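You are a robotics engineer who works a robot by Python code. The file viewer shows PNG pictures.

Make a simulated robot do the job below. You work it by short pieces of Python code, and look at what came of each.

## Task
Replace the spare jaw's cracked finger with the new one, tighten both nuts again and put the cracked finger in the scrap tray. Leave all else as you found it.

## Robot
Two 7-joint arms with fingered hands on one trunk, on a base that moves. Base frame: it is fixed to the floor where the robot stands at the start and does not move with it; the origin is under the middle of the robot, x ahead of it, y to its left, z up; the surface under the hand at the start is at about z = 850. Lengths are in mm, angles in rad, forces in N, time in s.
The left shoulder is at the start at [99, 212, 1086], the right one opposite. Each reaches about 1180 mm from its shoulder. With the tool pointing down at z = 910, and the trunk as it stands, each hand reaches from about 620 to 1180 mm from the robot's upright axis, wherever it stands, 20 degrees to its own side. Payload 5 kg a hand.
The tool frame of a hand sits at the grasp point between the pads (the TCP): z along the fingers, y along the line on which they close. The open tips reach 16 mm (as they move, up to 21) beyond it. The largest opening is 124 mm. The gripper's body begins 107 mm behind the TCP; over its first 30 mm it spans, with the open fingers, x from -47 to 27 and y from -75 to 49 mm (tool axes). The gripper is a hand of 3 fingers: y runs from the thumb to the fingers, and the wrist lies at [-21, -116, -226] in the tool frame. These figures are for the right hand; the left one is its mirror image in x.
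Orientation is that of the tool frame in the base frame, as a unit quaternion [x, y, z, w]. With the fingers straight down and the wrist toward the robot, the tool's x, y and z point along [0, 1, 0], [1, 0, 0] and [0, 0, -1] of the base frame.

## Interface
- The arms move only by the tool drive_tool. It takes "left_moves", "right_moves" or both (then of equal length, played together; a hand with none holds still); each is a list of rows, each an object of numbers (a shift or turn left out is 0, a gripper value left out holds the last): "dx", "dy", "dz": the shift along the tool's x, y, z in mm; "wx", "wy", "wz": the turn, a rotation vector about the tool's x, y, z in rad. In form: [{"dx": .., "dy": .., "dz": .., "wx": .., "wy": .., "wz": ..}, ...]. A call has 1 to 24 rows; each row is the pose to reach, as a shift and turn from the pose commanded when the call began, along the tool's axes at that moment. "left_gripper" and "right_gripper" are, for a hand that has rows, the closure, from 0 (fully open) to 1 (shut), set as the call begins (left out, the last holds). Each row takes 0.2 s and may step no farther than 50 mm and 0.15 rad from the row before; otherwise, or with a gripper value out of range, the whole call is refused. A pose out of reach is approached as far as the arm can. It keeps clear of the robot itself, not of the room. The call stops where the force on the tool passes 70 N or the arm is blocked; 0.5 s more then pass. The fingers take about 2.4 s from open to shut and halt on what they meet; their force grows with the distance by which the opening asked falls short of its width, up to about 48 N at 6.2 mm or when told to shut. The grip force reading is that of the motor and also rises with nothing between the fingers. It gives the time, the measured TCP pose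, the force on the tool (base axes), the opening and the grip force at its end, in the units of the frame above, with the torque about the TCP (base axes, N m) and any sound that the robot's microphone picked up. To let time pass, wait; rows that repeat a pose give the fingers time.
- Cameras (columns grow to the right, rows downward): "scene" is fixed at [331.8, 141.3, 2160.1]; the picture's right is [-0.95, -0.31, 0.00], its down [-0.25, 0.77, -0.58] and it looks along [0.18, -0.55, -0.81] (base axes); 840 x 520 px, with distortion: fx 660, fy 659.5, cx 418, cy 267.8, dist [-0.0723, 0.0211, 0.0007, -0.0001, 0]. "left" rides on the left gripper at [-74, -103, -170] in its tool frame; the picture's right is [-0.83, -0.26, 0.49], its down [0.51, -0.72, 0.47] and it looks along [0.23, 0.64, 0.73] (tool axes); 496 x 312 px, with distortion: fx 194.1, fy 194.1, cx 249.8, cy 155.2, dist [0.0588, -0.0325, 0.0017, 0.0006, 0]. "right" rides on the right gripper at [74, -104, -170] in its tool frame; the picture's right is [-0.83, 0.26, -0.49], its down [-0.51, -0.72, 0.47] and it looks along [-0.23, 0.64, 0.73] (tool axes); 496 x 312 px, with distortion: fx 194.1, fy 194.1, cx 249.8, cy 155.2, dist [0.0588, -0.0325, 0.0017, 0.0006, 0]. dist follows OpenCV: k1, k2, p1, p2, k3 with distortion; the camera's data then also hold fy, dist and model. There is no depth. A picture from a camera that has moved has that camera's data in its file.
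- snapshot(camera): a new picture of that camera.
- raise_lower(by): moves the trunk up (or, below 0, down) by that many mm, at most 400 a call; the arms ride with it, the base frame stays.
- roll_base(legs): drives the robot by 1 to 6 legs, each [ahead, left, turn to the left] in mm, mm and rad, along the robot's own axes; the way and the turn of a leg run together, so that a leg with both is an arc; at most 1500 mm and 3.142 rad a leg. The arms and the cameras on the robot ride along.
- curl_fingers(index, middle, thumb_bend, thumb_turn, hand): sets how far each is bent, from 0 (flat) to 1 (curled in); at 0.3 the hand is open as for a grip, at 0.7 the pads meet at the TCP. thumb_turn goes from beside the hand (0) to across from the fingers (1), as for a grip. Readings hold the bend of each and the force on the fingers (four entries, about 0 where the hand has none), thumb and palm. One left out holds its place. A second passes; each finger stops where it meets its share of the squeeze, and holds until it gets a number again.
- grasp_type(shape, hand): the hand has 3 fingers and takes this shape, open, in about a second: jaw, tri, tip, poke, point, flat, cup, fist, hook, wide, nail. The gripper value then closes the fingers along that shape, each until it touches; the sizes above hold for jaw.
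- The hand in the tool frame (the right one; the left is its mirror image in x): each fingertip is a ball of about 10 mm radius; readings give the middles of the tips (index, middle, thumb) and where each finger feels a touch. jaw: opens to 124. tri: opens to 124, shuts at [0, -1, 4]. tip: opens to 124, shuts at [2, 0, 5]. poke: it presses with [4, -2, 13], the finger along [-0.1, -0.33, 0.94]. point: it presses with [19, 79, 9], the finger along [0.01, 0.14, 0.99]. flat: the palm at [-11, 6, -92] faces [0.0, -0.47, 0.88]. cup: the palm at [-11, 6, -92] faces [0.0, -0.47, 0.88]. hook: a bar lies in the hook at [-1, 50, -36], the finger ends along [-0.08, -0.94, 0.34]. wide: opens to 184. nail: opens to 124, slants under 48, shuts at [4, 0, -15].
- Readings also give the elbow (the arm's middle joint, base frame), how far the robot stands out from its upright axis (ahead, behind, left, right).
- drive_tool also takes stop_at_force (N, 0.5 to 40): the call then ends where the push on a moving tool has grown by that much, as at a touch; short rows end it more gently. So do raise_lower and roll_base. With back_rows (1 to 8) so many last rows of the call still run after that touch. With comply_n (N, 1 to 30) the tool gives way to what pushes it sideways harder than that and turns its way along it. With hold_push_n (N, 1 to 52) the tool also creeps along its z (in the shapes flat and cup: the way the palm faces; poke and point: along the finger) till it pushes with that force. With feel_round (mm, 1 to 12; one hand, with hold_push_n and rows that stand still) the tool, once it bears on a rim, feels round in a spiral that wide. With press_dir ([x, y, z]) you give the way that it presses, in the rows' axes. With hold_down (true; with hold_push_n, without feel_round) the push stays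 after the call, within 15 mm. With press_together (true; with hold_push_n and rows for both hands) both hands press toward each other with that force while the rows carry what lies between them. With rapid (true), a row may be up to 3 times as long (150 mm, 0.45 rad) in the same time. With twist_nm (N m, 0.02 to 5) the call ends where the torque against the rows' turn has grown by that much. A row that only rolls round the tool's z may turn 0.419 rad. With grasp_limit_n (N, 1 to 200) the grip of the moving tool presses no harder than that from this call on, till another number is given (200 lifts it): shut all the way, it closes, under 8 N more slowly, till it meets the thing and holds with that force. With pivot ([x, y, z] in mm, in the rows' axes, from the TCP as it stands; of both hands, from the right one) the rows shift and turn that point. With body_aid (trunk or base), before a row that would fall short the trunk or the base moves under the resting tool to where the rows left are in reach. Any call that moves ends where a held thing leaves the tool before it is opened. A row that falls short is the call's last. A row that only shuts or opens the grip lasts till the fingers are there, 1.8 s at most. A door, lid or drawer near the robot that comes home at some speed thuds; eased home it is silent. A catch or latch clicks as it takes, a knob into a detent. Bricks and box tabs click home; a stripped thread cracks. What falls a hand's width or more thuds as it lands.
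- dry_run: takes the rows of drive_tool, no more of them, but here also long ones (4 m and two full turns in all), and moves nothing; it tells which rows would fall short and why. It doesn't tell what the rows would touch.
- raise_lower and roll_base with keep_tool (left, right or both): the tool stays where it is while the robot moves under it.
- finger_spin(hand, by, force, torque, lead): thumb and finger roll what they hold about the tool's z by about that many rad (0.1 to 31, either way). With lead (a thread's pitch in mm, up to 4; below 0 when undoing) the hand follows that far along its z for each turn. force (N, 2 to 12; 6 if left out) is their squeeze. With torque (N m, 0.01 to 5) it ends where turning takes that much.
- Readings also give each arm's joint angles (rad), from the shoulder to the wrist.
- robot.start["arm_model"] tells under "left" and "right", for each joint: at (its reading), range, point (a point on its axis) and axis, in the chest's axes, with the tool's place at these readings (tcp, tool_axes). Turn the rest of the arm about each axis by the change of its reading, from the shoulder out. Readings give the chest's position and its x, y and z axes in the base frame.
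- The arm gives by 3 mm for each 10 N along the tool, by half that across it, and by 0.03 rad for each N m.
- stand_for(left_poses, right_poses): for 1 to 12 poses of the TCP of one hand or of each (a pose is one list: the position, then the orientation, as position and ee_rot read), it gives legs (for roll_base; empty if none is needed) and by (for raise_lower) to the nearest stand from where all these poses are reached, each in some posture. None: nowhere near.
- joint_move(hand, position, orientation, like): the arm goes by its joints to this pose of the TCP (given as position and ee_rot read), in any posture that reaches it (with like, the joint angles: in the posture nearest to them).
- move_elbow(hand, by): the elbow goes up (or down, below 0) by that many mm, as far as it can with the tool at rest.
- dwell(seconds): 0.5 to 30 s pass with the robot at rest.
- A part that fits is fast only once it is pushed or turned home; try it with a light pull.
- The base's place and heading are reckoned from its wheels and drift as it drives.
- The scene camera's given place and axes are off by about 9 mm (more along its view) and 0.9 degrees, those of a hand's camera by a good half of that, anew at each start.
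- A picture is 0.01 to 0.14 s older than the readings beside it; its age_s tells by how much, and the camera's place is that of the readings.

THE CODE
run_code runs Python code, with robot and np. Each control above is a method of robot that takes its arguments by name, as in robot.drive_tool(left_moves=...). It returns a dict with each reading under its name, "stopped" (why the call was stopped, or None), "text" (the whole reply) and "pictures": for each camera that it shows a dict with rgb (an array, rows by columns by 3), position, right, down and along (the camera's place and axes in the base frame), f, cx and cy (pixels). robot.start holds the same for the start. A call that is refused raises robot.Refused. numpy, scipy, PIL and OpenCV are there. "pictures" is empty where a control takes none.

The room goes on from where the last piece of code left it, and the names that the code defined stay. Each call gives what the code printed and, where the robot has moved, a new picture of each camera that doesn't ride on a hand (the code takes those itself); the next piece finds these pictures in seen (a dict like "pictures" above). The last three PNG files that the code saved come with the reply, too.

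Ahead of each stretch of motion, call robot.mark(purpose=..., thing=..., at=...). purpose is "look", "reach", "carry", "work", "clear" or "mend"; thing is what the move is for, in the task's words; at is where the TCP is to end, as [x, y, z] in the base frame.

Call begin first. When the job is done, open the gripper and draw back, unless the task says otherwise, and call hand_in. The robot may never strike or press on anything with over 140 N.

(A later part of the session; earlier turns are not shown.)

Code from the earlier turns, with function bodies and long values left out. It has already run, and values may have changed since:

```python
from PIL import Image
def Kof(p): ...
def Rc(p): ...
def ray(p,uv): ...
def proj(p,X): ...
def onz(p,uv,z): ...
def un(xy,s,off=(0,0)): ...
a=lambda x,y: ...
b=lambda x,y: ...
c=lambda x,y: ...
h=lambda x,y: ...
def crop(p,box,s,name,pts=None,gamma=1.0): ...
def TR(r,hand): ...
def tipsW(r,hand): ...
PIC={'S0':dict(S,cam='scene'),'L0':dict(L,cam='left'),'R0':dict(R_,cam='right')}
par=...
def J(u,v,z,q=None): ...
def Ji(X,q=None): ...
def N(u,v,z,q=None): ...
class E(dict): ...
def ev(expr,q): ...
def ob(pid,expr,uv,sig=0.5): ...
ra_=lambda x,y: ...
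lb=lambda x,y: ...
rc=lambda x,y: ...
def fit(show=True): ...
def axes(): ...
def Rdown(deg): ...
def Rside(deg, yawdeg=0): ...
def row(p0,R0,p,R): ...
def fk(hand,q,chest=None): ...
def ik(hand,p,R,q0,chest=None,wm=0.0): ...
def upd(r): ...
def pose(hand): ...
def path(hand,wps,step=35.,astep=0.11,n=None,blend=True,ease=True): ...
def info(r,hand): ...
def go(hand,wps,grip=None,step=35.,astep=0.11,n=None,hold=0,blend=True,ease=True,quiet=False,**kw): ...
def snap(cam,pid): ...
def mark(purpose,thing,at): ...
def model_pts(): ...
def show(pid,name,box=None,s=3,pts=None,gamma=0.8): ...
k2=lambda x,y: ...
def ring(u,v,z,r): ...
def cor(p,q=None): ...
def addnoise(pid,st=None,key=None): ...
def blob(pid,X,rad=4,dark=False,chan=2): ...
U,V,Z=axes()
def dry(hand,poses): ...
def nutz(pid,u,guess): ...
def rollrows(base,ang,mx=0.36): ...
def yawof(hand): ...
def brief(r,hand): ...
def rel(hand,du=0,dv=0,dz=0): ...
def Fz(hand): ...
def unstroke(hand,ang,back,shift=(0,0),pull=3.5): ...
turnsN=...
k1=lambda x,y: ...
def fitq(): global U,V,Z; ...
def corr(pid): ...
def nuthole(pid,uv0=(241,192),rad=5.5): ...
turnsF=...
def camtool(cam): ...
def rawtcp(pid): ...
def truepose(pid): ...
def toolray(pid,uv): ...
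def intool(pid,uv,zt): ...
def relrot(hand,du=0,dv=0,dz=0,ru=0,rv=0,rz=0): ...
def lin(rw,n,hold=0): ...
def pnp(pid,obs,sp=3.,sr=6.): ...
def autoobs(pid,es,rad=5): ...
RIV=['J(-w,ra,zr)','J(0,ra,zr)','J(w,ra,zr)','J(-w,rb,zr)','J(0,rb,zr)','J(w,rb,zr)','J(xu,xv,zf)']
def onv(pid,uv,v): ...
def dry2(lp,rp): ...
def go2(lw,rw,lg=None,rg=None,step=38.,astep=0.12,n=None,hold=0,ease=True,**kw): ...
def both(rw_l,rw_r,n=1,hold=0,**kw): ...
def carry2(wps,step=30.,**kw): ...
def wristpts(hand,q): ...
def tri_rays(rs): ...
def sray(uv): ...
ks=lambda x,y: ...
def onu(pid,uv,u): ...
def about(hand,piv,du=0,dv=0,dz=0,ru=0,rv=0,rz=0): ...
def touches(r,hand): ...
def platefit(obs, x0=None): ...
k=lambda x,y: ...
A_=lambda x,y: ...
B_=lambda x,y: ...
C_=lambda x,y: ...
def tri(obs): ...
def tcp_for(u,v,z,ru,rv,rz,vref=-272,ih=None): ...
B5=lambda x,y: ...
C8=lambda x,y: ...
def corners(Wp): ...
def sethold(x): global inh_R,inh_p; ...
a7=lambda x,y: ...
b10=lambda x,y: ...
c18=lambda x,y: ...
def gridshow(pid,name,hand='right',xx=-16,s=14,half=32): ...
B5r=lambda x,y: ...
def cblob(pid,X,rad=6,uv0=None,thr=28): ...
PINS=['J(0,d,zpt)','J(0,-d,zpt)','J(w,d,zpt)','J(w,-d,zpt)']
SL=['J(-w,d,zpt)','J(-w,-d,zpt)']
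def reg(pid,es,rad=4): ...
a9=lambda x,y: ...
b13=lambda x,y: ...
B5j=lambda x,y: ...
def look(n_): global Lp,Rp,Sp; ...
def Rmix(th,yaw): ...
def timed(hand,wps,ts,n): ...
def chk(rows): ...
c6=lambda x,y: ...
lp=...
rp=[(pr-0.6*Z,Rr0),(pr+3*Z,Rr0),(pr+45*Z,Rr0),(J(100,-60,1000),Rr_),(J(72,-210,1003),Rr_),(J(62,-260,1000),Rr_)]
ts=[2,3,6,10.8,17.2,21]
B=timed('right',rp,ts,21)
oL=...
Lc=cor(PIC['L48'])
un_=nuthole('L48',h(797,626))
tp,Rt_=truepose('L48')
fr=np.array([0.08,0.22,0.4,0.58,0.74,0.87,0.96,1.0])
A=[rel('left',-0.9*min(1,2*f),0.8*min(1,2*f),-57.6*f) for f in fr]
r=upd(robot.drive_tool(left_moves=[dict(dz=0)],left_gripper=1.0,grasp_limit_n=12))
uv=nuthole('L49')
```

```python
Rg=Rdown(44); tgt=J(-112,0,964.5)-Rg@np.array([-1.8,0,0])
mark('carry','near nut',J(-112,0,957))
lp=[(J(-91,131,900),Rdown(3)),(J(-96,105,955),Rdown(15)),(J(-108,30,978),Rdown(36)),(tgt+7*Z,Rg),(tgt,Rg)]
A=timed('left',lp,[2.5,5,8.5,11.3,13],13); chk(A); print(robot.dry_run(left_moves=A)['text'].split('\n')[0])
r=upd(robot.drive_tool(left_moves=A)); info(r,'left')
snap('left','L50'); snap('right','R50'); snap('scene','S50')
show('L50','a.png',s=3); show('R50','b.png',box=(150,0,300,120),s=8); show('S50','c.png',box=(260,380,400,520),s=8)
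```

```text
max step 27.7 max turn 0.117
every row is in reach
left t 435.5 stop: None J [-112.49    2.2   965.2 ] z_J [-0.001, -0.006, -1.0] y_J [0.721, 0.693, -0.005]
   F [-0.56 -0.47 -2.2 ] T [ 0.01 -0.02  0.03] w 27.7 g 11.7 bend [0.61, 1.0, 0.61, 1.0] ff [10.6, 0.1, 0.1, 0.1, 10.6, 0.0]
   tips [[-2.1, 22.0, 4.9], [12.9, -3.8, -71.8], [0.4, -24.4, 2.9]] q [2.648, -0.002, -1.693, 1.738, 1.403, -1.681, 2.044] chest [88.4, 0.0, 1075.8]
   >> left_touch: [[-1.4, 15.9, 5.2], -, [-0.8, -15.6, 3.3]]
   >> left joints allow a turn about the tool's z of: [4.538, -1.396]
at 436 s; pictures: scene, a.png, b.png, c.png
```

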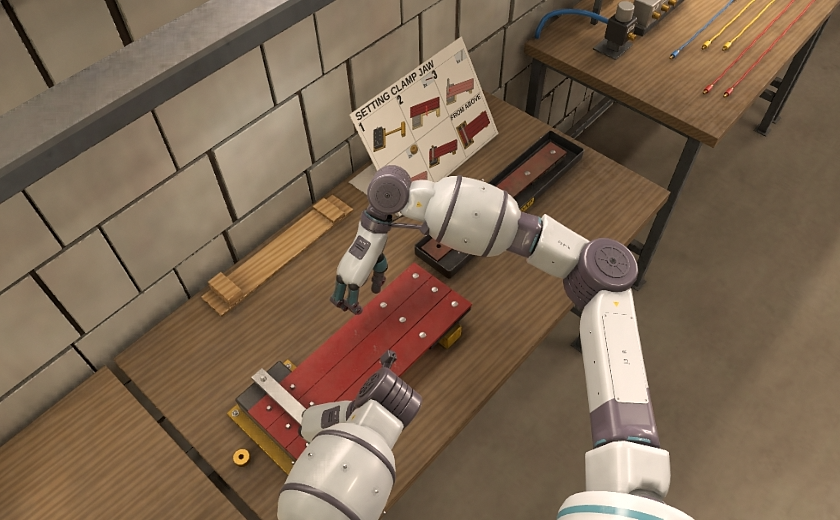

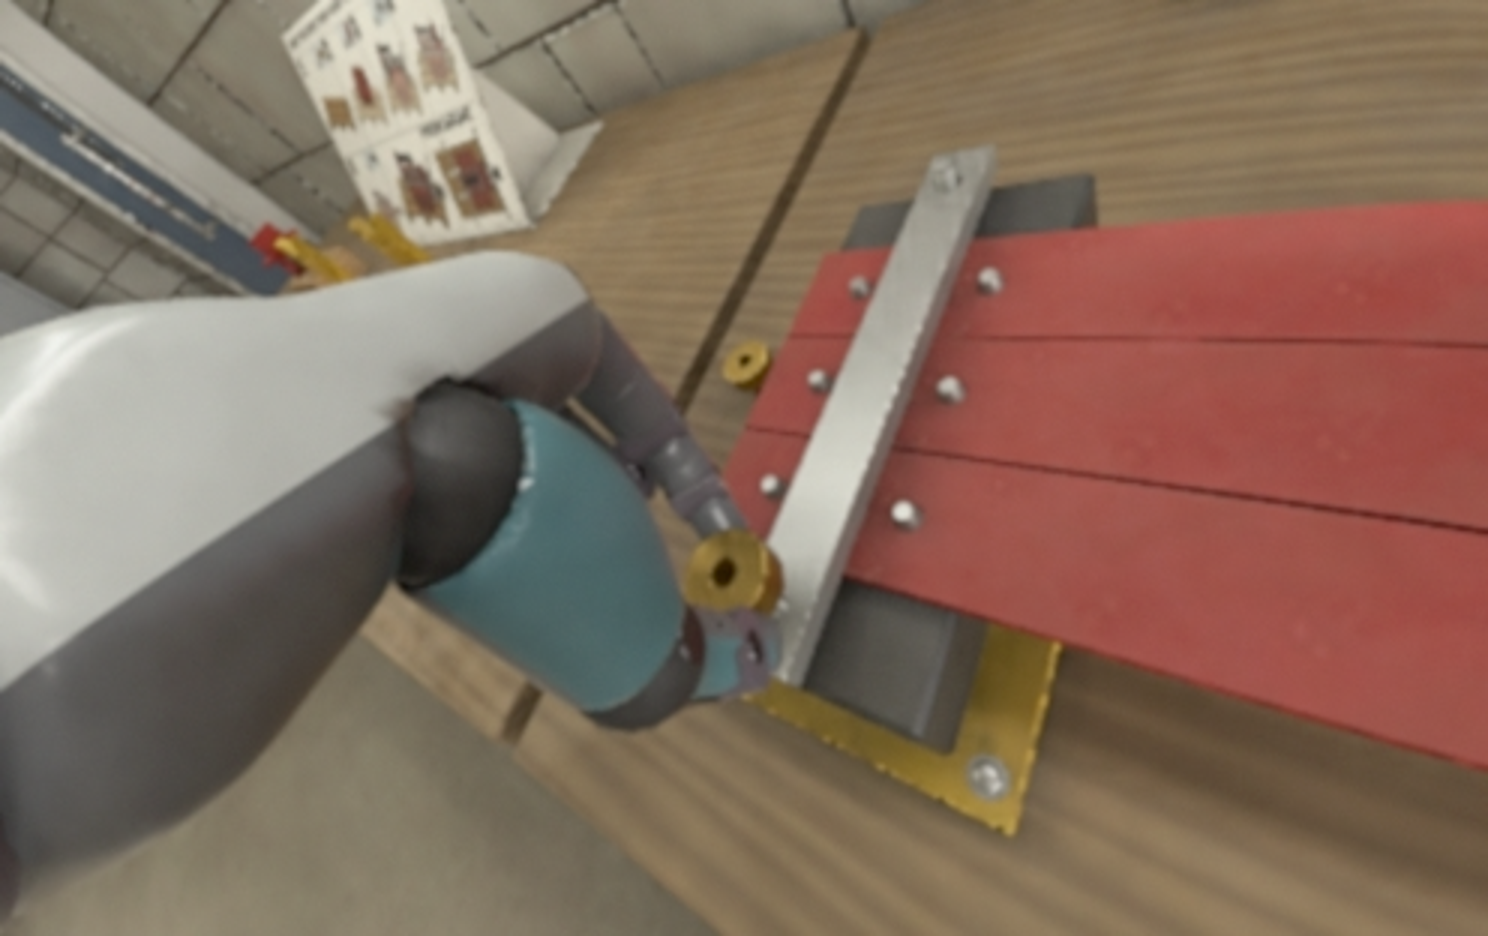

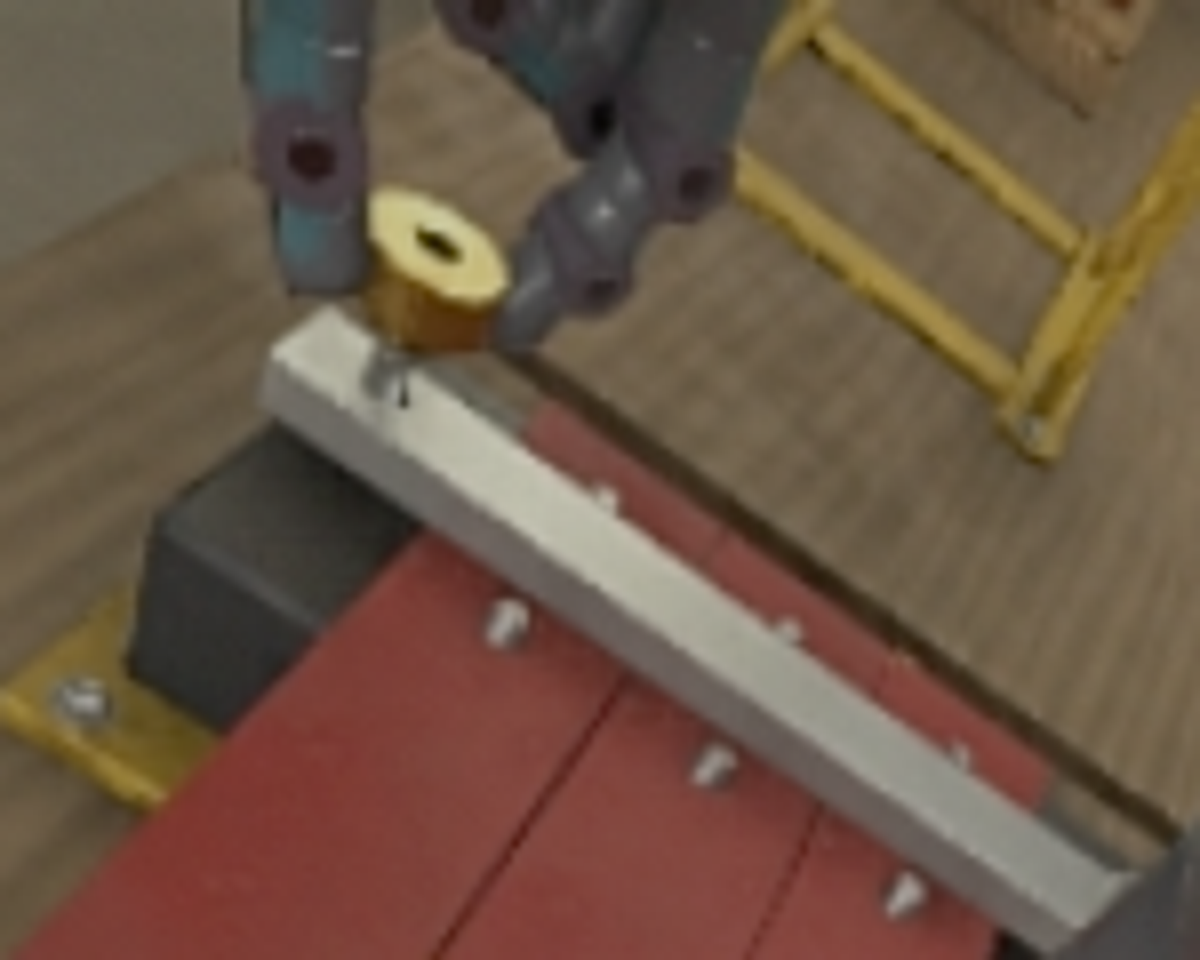

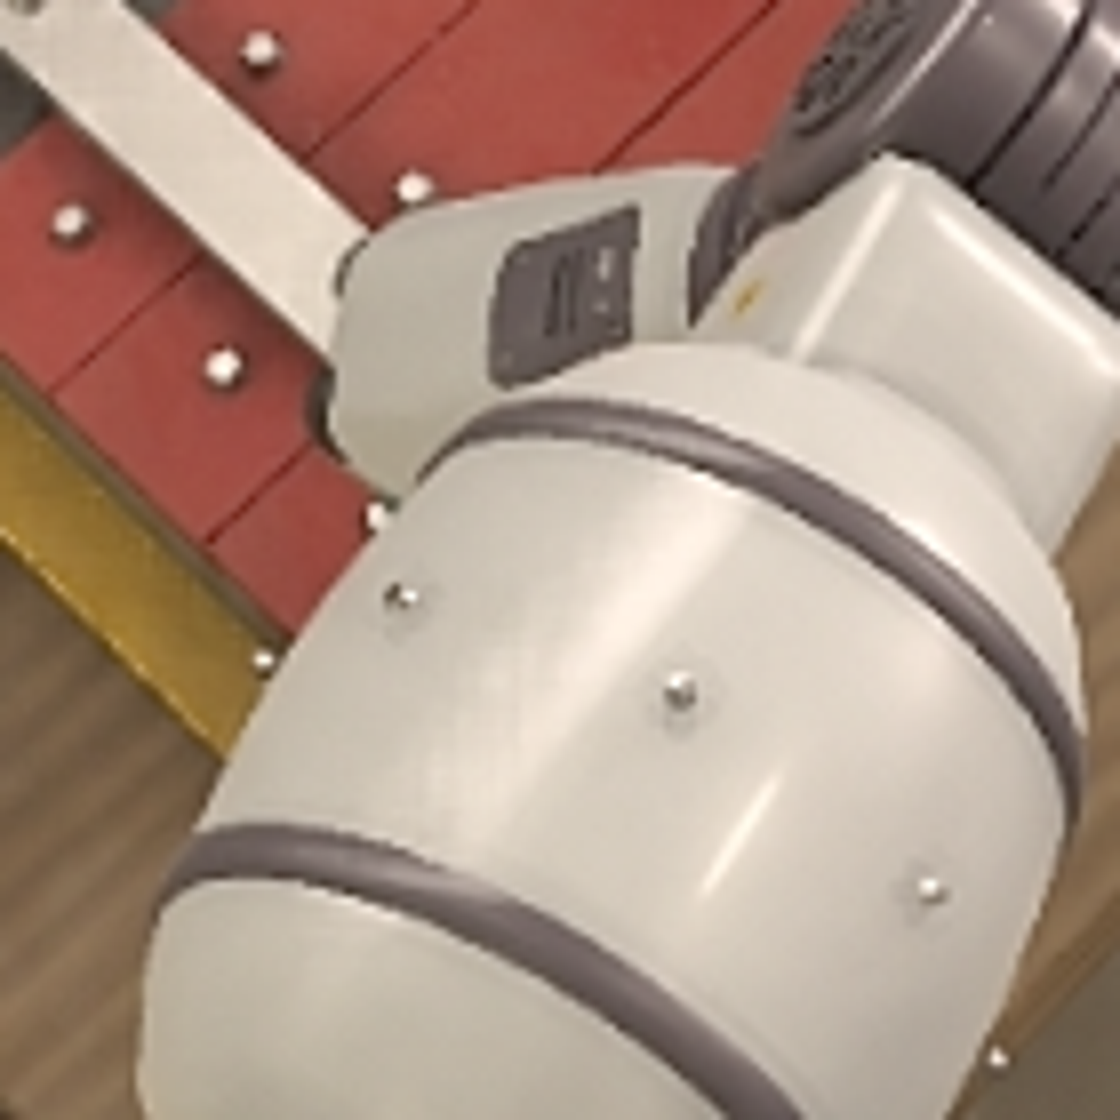

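```python
def regL(pid,extra=[]):
    o=extra+autoobs(pid,PINS+SL,4); pnp(pid,o,1.5,3); o=extra+autoobs(pid,PINS+SL,4); pnp(pid,o,1.5,3)
    print([(e,np.round(uv-proj(cor(PIC[pid]),ev(e,par))[0],1).tolist()) for e,uv in o])
regL('L50',[('J(-su,-sv2,zs)',cblob('L50',None,9,h(987,777),thr=45))])
regL('L6',[('J(-su,-sv2,zs)',cblob('L6',J(-par['su'],-par['sv2'],par['zs']),9,thr=45))])
b8=lambda x,y:un((x,y),8,(150,0))
oR=[('J(-su,-sv2,zs)',b8(84,699)),('J(-w,-d,zpt)',b8(509,612)),('J(0,-d,zpt)',b8(718,760)),('J(w,-d,zpt)',b8(910,887))]+autoobs('R50',RIV[:3],9)
pnp('R50',oR,1.5,3); print([(e,np.round(uv-proj(cor(PIC['R50']),ev(e,par))[0],1).tolist()) for e,uv in oR])
uv=nuthole('L50'); X,res=tri([(cor(PIC['L50']),uv),(cor(PIC['R50']),b8(437,243))]); print('nut top',Ji(X),res,uv)
for pid in ('L50','L6'):
    tp,Rt_=truepose(pid); uv=nuthole(pid); print(pid,'TCP',Ji(tp).round(2),'axis',(np.c_[U,V,Z].T@Rt_[:,2]).round(4),'hole',[Ji(tp+Rt_@intool(pid,uv,zt)).round(2).tolist() for zt in (-2,-4,-6)])
```

```text
L50 pnp [-0.27 -0.2   1.   -0.83 -1.76  0.6 ] res 0.48
L50 pnp [-0.27 -0.2   1.   -0.83 -1.76  0.6 ] res 0.48
[('J(-su,-sv2,zs)', [0.3, -0.2]), ('J(0,d,zpt)', [-0.1, -0.2]), ('J(0,-d,zpt)', [0.2, 0.0]), ('J(w,d,zpt)', [0.1, 0.3]), ('J(w,-d,zpt)', [0.3, 0.4]), ('J(-w,d,zpt)', [-0.5, -0.2]), ('J(-w,-d,zpt)', [-0.4, -0.1])]
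L6 pnp [ 0.23  0.69 -0.03 -1.18 -0.69  0.62] res 0.88
L6 pnp [ 0.23  0.7  -0.02 -1.23 -0.71  0.6 ] res 0.87
[('J(-su,-sv2,zs)', [0.3, -0.1]), ('J(0,d,zpt)', [-0.3, -0.1]), ('J(0,-d,zpt)', [0.2, 0.0]), ('J(w,d,zpt)', [-0.3, -0.0]), ('J(w,-d,zpt)', [0.8, 0.9]), ('J(-w,d,zpt)', [-0.4, -0.2]), ('J(-w,-d,zpt)', [-0.2, -0.1])]
R50 pnp [ 0.32  1.39  0.33 -1.48  0.48  0.  ] res 0.56
[('J(-su,-sv2,zs)', [0.6, -0.4]), ('J(-w,-d,zpt)', [-0.3, -0.1]), ('J(0,-d,zpt)', [-0.0, 0.4]), ('J(w,-d,zpt)', [-0.0, -0.2]), ('J(-w,ra,zr)', [0.1, 0.4]), ('J(0,ra,zr)', [-0.2, -0.2]), ('J(w,ra,zr)', [-0.0, 0.1])]
nut top [-110.76    1.89  968.96] [array([-0. , -0.1]), array([-0.,  0.])] [241.   190.47]
L50 TCP [-112.01    2.18  965.7 ] axis [ 0.   -0.01 -1.  ] hole [[-110.63, 2.79, 967.7], [-110.93, 1.26, 969.71], [-111.23, -0.28, 971.72]]
L6 TCP [-112.37   -0.09  959.78] axis [ 0.01 -0.   -1.  ] hole [[-111.35, 0.13, 961.78], [-111.64, -1.41, 963.78], [-111.93, -2.95, 965.79]]
at 436 s; pictures: none, as the robot has not moved
```

```python
rows=[rel('left',-0.8,-1.9,-1)]+[rel('left',-0.8,-1.9,-d_) for d_ in (2.5,4,5.5,7,8.5,10,11.5)]
r=upd(robot.drive_tool(left_moves=rows,stop_at_force=4)); info(r,'left')
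snap('left','L51'); snap('right','R51')
regL('L51',[('J(-su,-sv2,zs)',cblob('L51',J(-par['su'],-par['sv2'],par['zs']),9,thr=45))])
tp,Rt_=truepose('L51'); print(Ji(tp),nuthole('L51'))
show('L51','a.png',box=(200,140,320,260),s=8); show('R51','b.png',box=(170,0,250,70),s=14)
```

```text
left t 437.8 stop: stopped in row 8 (left hand): the force on the tool changed by as much as was asked; the commanded pose now lies on the row's line, as far along as the tool got J [-113.62    0.81  958.1 ] z_J [-0.001, -0.006, -1.0] y_J [0.721, 0.693, -0.005]
   F [ 0.8  -0.08  1.1 ] T [0.02 0.03 0.03] w 27.6 g 11.8 bend [0.61, 1.0, 0.62, 1.0] ff [10.8, 0.0, 0.0, 0.0, 10.8, 0.0]
   tips [[-2.1, 22.0, 4.9], [12.6, -3.6, -71.5], [1.8, -23.7, 2.5]] q [2.634, -0.007, -1.707, 1.745, 1.393, -1.67, 2.058] chest [87.6, 1.1, 1080.0]
   >> left_touch: [[-1.2, 15.7, 5.9], -, [-1.2, -15.5, 2.8]]
   >> left joints allow a turn about the tool's z of: [4.538, -1.396]
   >> stopped in row 8 (left hand): the force on the tool changed by as much as was asked; the commanded pose now lies on the row's line, as far along as the tool got
L51 pnp [ 0.86  0.7   0.61 -0.75 -0.4   0.09] res 0.68
L51 pnp [ 0.86  0.7   0.62 -0.75 -0.4   0.09] res 0.68
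[('J(-su,-sv2,zs)', [0.3, -0.2]), ('J(0,d,zpt)', [-0.4, -0.1]), ('J(0,-d,zpt)', [0.1, 0.0]), ('J(w,d,zpt)', [-0.2, -0.1]), ('J(w,-d,zpt)', [0.7, 0.7]), ('J(-w,d,zpt)', [-0.2, -0.1]), ('J(-w,-d,zpt)', [-0.2, -0.0])]
[-113.13    0.4   957.23] [240.63 190.69]
at 438 s; pictures: scene, a.png, b.png
```

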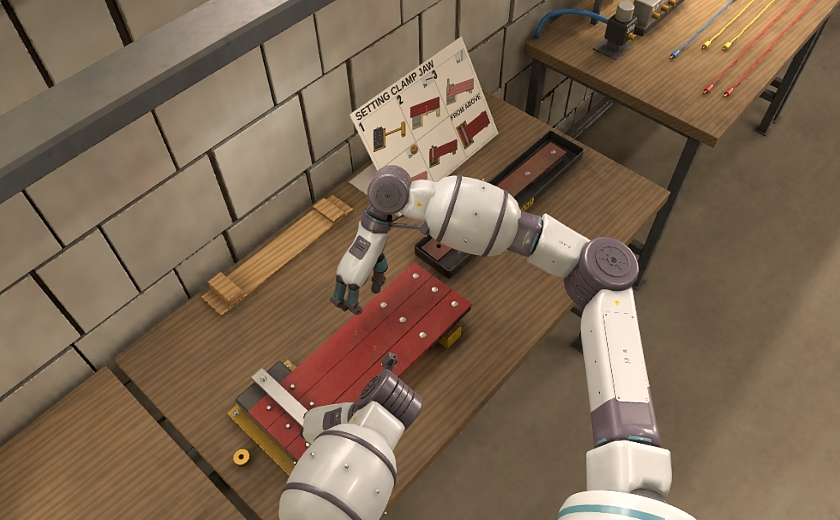

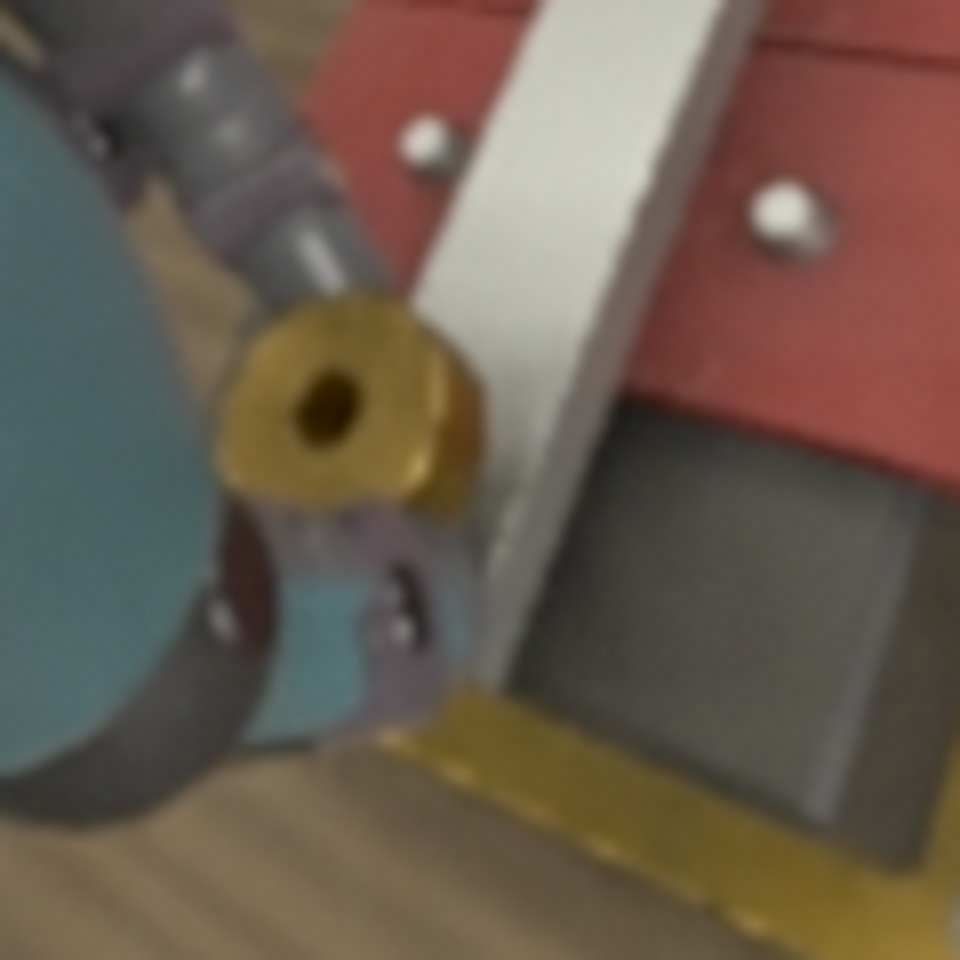

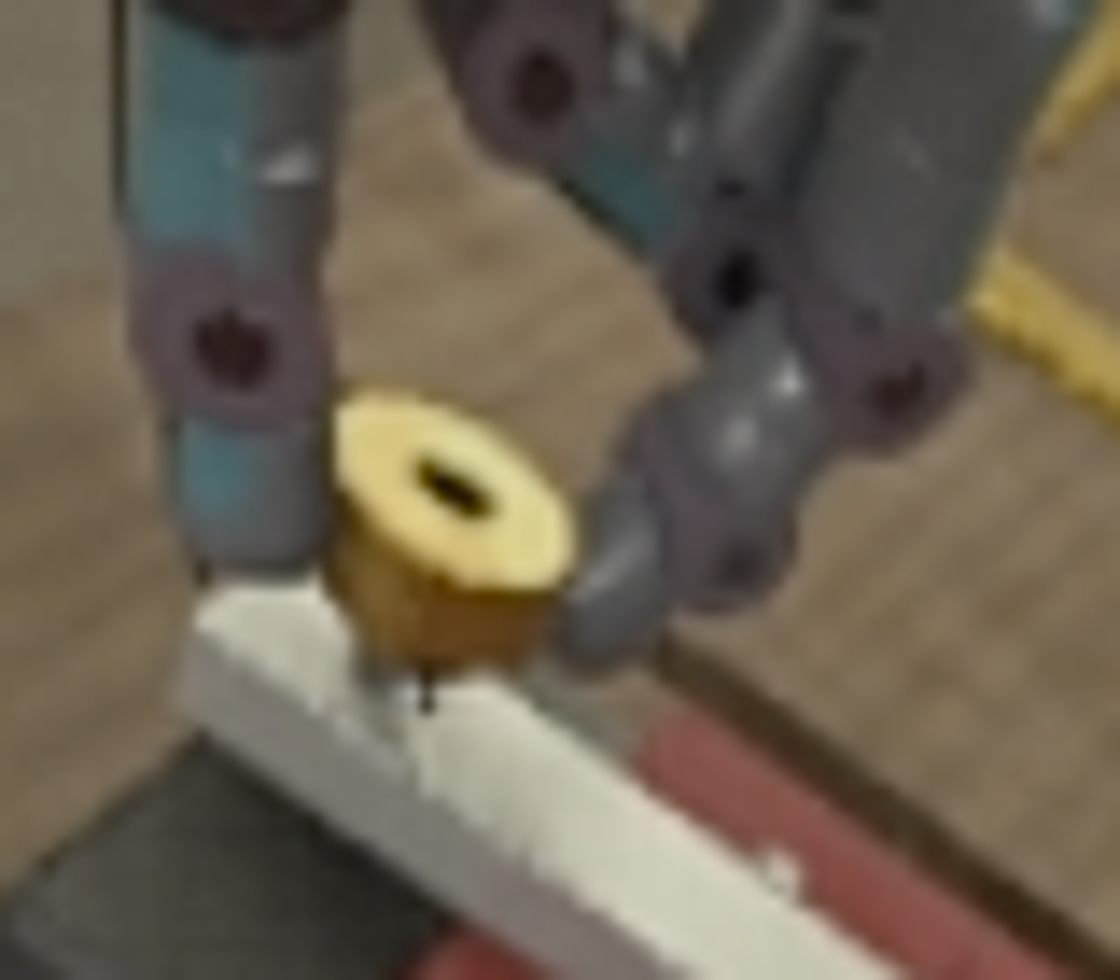

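```python
PIV=[-1.5,-0.4,0.0]
def spinrows(ang,dz=0.,mx=0.36,pre=0):
    n=int(np.ceil(abs(ang)/mx))+1; w_=np.ones(n); w_[0]=0.5; w_[-1]=0.5; x_=np.cumsum(w_)/w_.sum()
    return [dict(dz=0.)]*pre+[dict(dz=float(dz*t),wz=float(ang*t)) for t in x_]
ANGN=np.radians(176)
mark('work','near nut',J(-112,0,948.5))
try:
    r=upd(robot.drive_tool(left_moves=spinrows(ANGN,0.85,0.3),pivot=PIV,twist_nm=0.15)); info(r,'left')
except robot.Refused as e: print('refused',e)
snap('left','L52'); snap('right','R52')
show('L52','a.png',s=3); show('R52','b.png',box=(170,0,250,70),s=14)
```

```text
left t 440.7 stop: None J [-111.59   -0.03  956.3 ] z_J [0.001, -0.008, -1.0] y_J [-0.666, -0.746, 0.006]
   F [-2.8 -0.6  0. ] T [-0.01 -0.03  0.05] w 28.1 g 11.8 bend [0.61, 1.0, 0.62, 1.0] ff [11.6, 0.0, 0.0, 0.1, 9.5, 0.0]
   tips [[-2.1, 22.0, 4.9], [12.6, -3.6, -71.5], [-1.5, -23.5, 4.0]] q [2.234, -0.005, -1.332, 1.232, 2.162, -1.702, -1.37] chest [87.2, 0.2, 1077.5]
   >> left_touch: [[-0.3, 16.0, 4.8], -, [-1.0, -15.6, 4.2]]
   >> left joints allow a turn about the tool's z of: [1.571, -4.538]
at 441 s; pictures: scene, a.png, b.png
```

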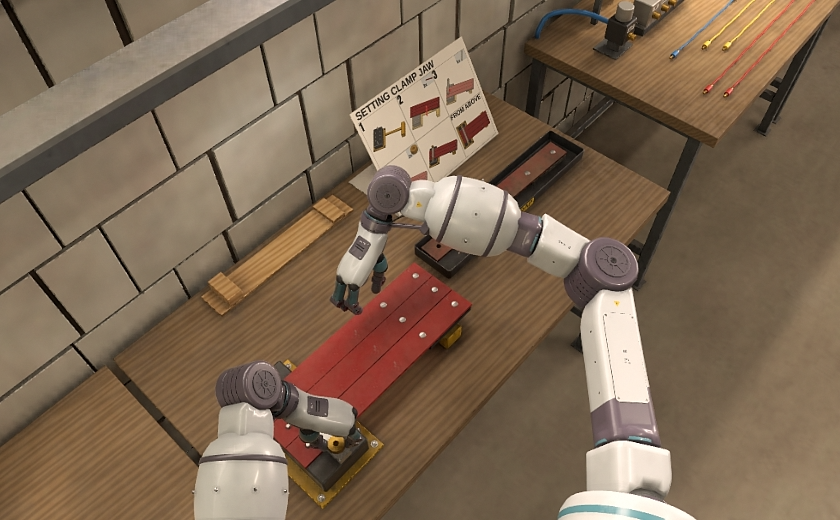

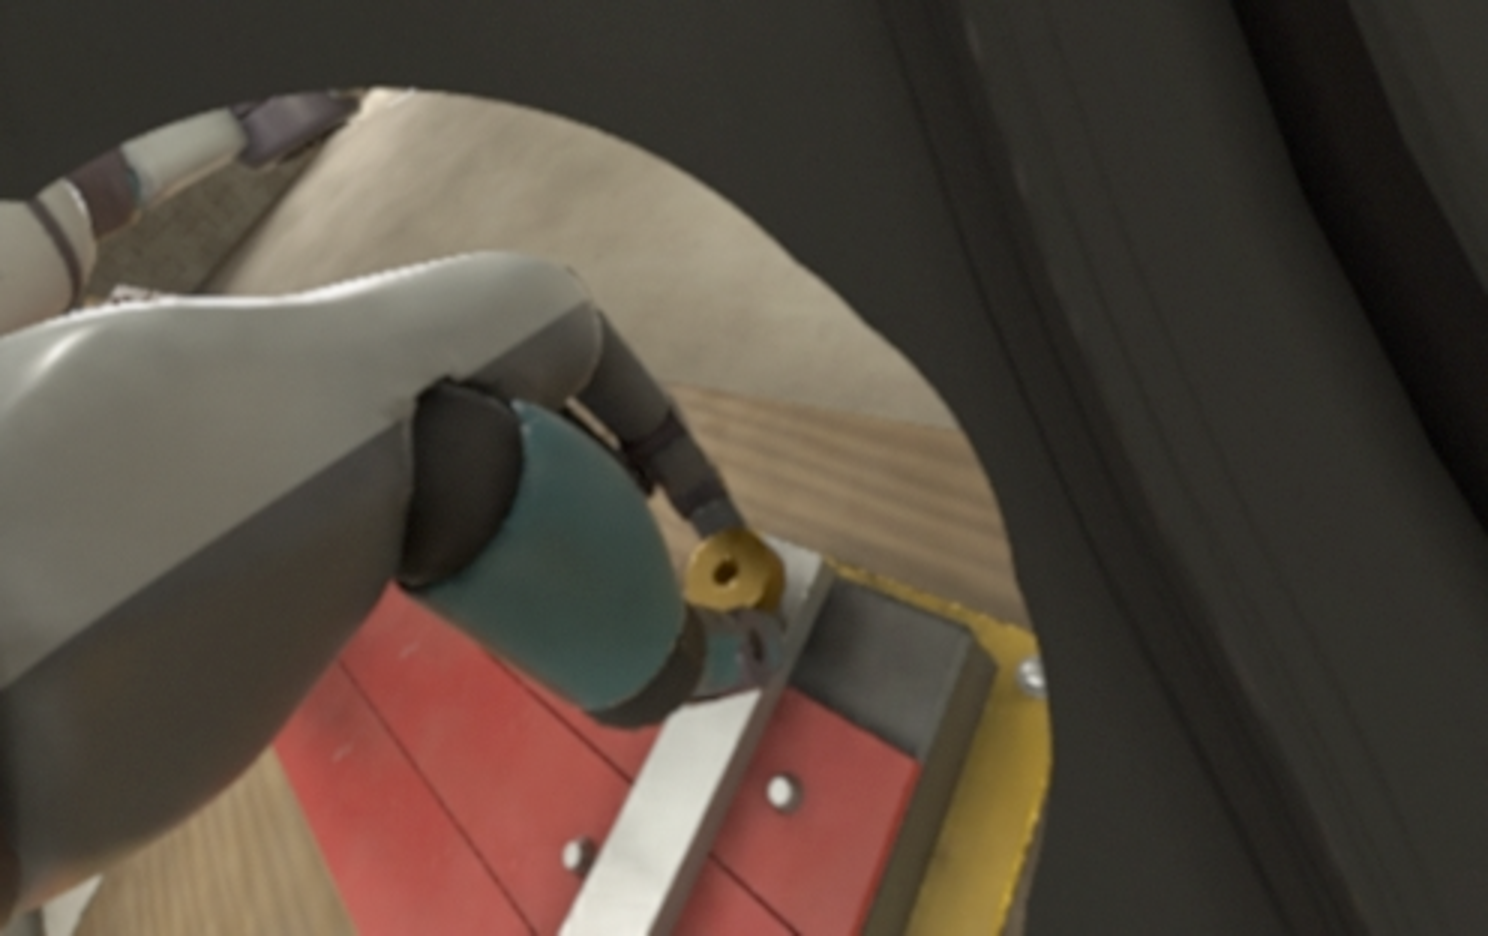

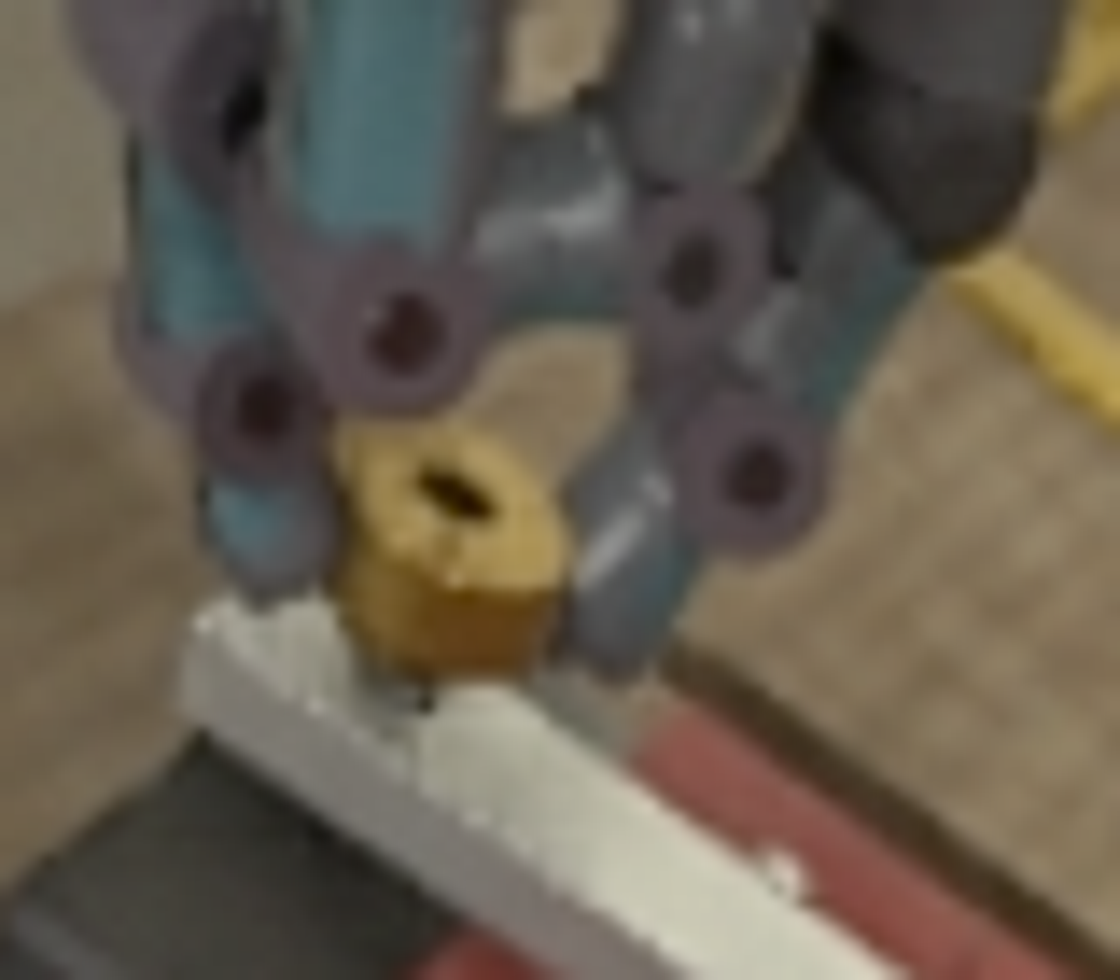

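```python
def nutz(pid,uv0,axis,rad=3.2):
    uv=nuthole(pid,uv0,rad); pc=cor(PIC['R50']); zs=np.arange(945,970,0.05)
    P=proj(pc,np.array([J(axis[0],axis[1],z_) for z_ in zs])); i=np.argmin(np.linalg.norm(P-uv,axis=1)); return zs[i].round(2),uv.round(2),np.linalg.norm(P[i]-uv).round(2)
uvN=un((453,490),14,(170,0))
print(nutz('R51',uvN,(-112,0)),nutz('R52',uvN,(-112,0)))
def tstroke(ang,piv,shift=(0,0),twist=0.15,grip=12,mx=0.33,back=None,lift=0.):
    back=back or ang
    b_=rel('left',shift[0],shift[1],lift)
    rows=[dict(dz=0.)]+[dict(b_,wz=r_['wz']) for r_ in spinrows(-back,0,0.38)]
    rows.insert(1,dict(b_))
    r=upd(robot.drive_tool(left_moves=rows,left_gripper=0.63,pivot=piv))
    if r.get('stopped'): brief(r,'left'); return r
    r=upd(robot.drive_tool(left_moves=[dict(dz=0.)],left_gripper=1.0,grasp_limit_n=grip)); brief(r,'left')
    r=upd(robot.drive_tool(left_moves=spinrows(ang,1.5*ang/(2*np.pi),mx),pivot=piv,twist_nm=twist)); brief(r,'left')
    return r
PIV=[-1.1,-0.3,0.]
for i in range(3):
    r=tstroke(ANGN,PIV,shift=(-0.7,0) if i==0 else (0,0))
    snap('right','Rt'); z_,uvN,e_=nutz('Rt',uvN,(-112,0)); print('   nut top',z_,uvN,e_)
    if r.get('stopped'): break
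show('Rt','b.png',box=(170,0,250,70),s=14)
```

```text
(np.float64(960.1), array([201.97,  34.58]), np.float64(0.41)) (np.float64(959.7), array([201.9 ,  34.78]), np.float64(0.4))
t 446.6 None J [-113.4   -0.4  956. ] yaw 44 F [-1.25  0.1   0.4 ] Tz 0.05 w 28.5 ff 10.1 10.8 left_touch: [[-2.0, 16.3, 4.2], -, [0.5, -15.4, 2.9]]
t 449.3 None J [-111.97   -2.61  954.8 ] yaw -132 F [0.53 1.99 0.7 ] Tz 0.04 w 28.1 ff 9.8 11.8 left_touch: [[-1.9, 15.5, 5.8], -, [-0.8, -15.9, 2.4]]
   nut top 958.6 [201.45  35.24] 0.11
t 455.0 None J [-113.12   -0.06  954.3 ] yaw 44 F [ 0.4   2.04 -0.5 ] Tz 0.04 w 26.9 ff 12.1 10.2 left_touch: [[-2.0, 15.9, 4.9], -, [0.3, -16.3, 3.9]]
t 457.8 None J [-112.98   -1.09  954.9 ] yaw -132 F [0.5  2.31 0.3 ] Tz 0.05 w 26.5 ff 10.3 12.0 left_touch: [[-3.3, 14.9, 5.1], -, [0.3, -17.1, 4.1]]
   nut top 957.8 [201.32  35.66] 0.12
t 463.3 None J [-112.94   -0.2   954.1 ] yaw 44 F [-0.45  0.02 -0.1 ] Tz 0.01 w 27.8 ff 10.8 10.7 left_touch: [[-2.4, 17.2, 4.8], -, [1.0, -15.5, 3.0]]
t 466.1 None J [-112.24   -0.54  953.8 ] yaw -132 F [-0.03  1.52  0.2 ] Tz 0.03 w 26.2 ff 10.4 11.5 left_touch: [[-3.6, 16.4, 4.3], -, [1.1, -15.2, 3.9]]
   nut top 957.15 [201.24  36.  ] 0.15
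at 466 s; pictures: scene, b.png
```

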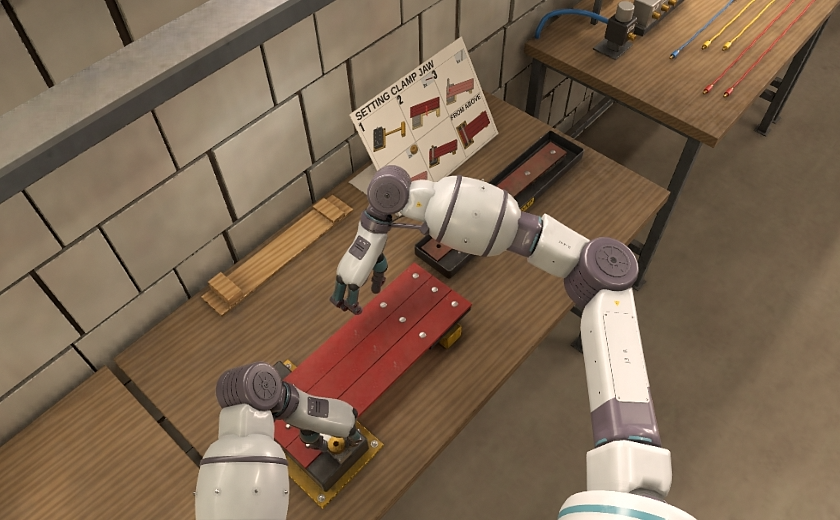

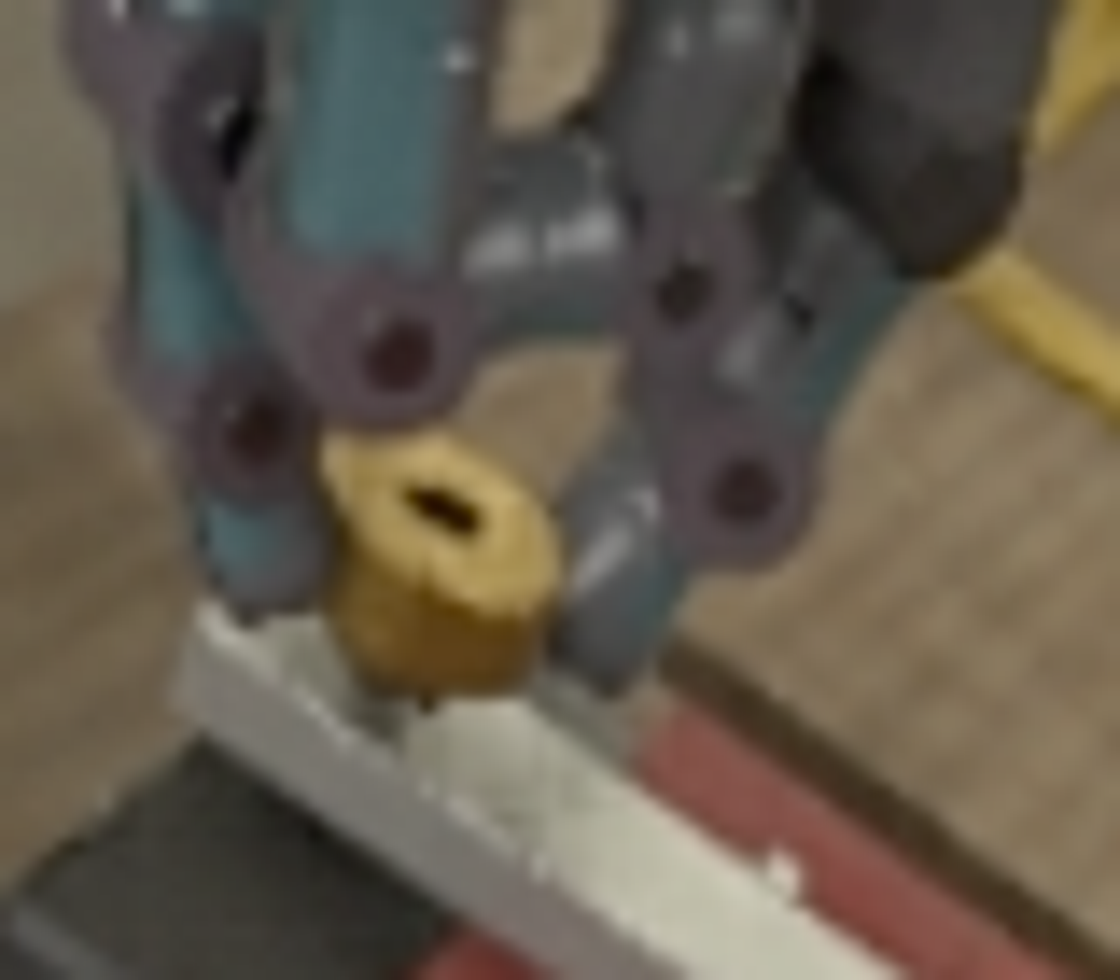

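```python
for i in range(5):
    r=tstroke(ANGN,PIV,shift=(0,0.5) if i==0 else (0,0))
    snap('right','Rt'); z_,uvN,e_=nutz('Rt',uvN,(-112,0)); print('   nut top',z_,uvN,e_)
    if r.get('stopped'): break
show('Rt','b.png',box=(170,0,330,130),s=7)
```

```text
t 471.6 None J [-113.62   -0.4   954.3 ] yaw 44 F [0.03 0.67 0.5 ] Tz 0.05 w 28.0 ff 10.6 11.2 left_touch: [[-3.0, 16.9, 5.5], -, [1.1, -16.1, 3.7]]
t 474.5 None J [-112.45   -1.29  954.  ] yaw -132 F [ 1.19  0.53 -0.1 ] Tz 0.05 w 26.9 ff 9.7 11.1 left_touch: [[-3.1, 16.7, 4.8], -, [1.3, -15.9, 3.9]]
   nut top 956.2 [201.16  36.49] 0.22
t 480.1 None J [-112.97    0.34  952.9 ] yaw 44 F [ 1.1   0.72 -0.3 ] Tz 0.04 w 26.7 ff 11.1 9.8 left_touch: [[-3.1, 15.9, 5.3], -, [2.1, -15.8, 3.4]]
t 482.8 None J [-112.53   -2.1   952.2 ] yaw -132 F [-0.27 -0.12 -0.2 ] Tz 0.05 w 26.4 ff 10.5 10.9 left_touch: [[-3.0, 15.0, 4.9], -, [1.0, -16.4, 4.1]]
   nut top 955.35 [201.16  36.97] 0.37
t 488.4 None J [-112.67    2.12  951.9 ] yaw 44 F [-0.52  1.63 -0.8 ] Tz 0.05 w 27.6 ff 10.1 9.1 left_touch: [[-3.1, 16.7, 5.2], -, [2.0, -17.2, 3.6]]
t 491.1 None J [-112.71   -2.18  951.6 ] yaw -132 F [-1.01  0.53  0.9 ] Tz 0.02 w 25.4 ff 11.8 11.4 left_touch: [[-2.3, 16.0, 4.5], -, [0.4, -16.2, 3.5]]
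   nut top 954.65 [201.07  37.33] 0.4
t 496.8 None J [-113.18    1.56  951.4 ] yaw 44 F [0.88 0.72 0.7 ] Tz 0.02 w 26.4 ff 12.0 11.0 left_touch: [[-2.9, 16.1, 4.8], -, [2.0, -17.0, 3.9]]
t 499.6 None J [-111.79   -1.54  951.9 ] yaw -132 F [ 1.43 -0.01  1.6 ] Tz 0.03 w 24.8 ff 11.2 12.0 left_touch: [[-3.9, 15.6, 5.4], -, [0.6, -16.4, 4.5]]
   nut top 954.35 [200.9   37.43] 0.27
t 504.9 None J [-113.72    0.55  950.1 ] yaw 44 F [-0.74 -0.55  0.8 ] Tz 0.05 w 30.7 ff 5.6 6.4 left_touch: [[-2.7, 16.5, 4.3], -, [1.7, -15.4, 4.2]]
t 507.6 None J [-113.17   -0.19  952.3 ] yaw -132 F [2.7  1.55 0.1 ] Tz 0.05 w 27.4 ff 9.4 11.6 left_touch: [[-3.7, 15.9, 4.5], -, [0.8, -16.9, 3.5]]
   nut top 952.95 [200.89  38.21] 0.5
at 508 s; pictures: scene, b.png
```

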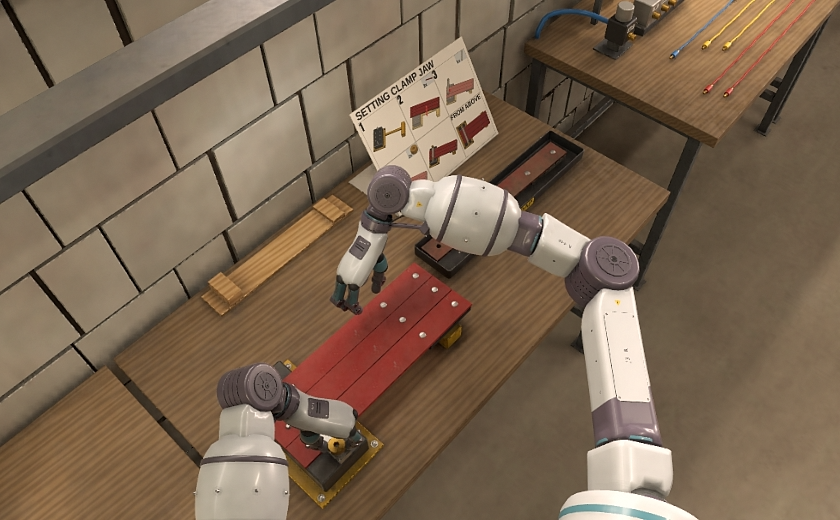

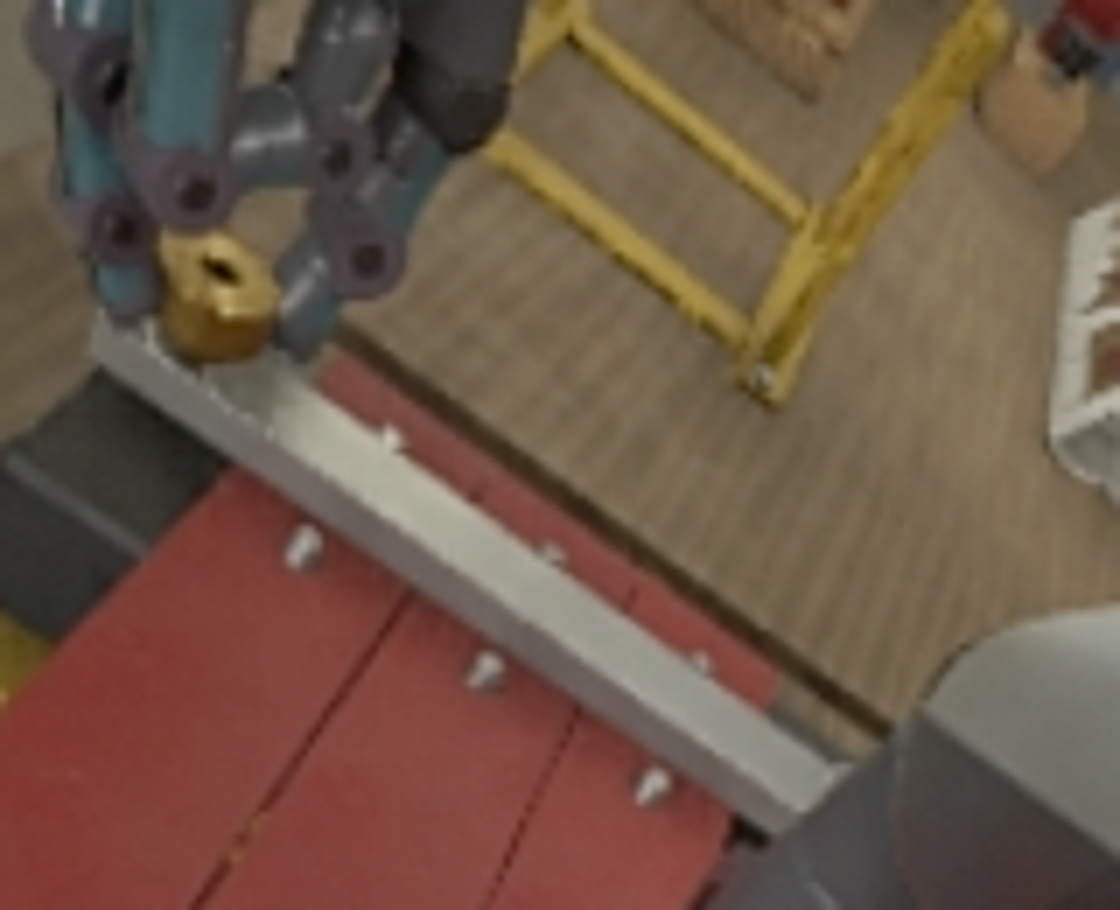

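```python
print('turns when undone',turnsN,turnsF)
r=tstroke(ANGN,PIV,shift=(-0.3,0.3),twist=0.12,mx=0.17)
info(r,'left')
snap('right','Rt'); z_,uvN,e_=nutz('Rt',uvN,(-112,0)); print('   nut top',z_,uvN,e_)
snap('scene','St')
show('Rt','a.png',box=(170,0,330,130),s=7); show('R48','b.png',box=(170,0,330,130),s=7)
d_=np.abs(PIC['St']['rgb'].astype(int)-PIC['S48']['rgb'].astype(int)).sum(2)
Image.fromarray(np.hstack([PIC['St']['rgb'][355:415,235:295],PIC['S48']['rgb'][355:415,235:295]])).resize((1440,720),Image.BICUBIC).save('c.png')
```

```text
turns when undone 5.013579500238738 5.238888888888889
t 513.0 None J [-114.08    0.38  950.9 ] yaw 44 F [-2.03 -0.36  0.6 ] Tz 0.06 w 31.1 ff 3.9 5.1 left_touch: [[-3.2, 17.8, 5.0], -, [1.2, -15.4, 2.5]]
t 517.5 None J [-111.81   -1.01  949.6 ] yaw -132 F [ 2.01  0.9  -0.3 ] Tz 0.0 w 30.0 ff 9.2 10.9 left_touch: [[-3.3, 16.1, 5.6], -, [1.4, -16.4, 3.4]]
left t 517.5 stop: None J [-111.81   -1.01  949.6 ] z_J [0.0, -0.012, -1.0] y_J [-0.668, -0.744, 0.009]
   F [ 2.01  0.9  -0.3 ] T [-0.05 -0.04  0.  ] w 30.0 g 11.9 bend [0.61, 1.0, 0.61, 1.0] ff [9.2, 0.0, 0.0, 0.0, 10.9, 0.0]
   tips [[-2.0, 23.3, 5.2], [11.9, -2.6, -70.9], [-1.0, -24.5, 3.5]] q [2.208, -0.002, -1.326, 1.239, 2.143, -1.698, -1.375] chest [87.3, -0.3, 1084.0]
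   >> left_touch: [[-3.3, 16.1, 5.6], -, [1.4, -16.4, 3.4]]
   >> left joints allow a turn about the tool's z of: [1.571, -4.538]
   nut top 953.35 [200.46  37.85] 0.02
at 517 s; pictures: scene, a.png, b.png, c.png
```

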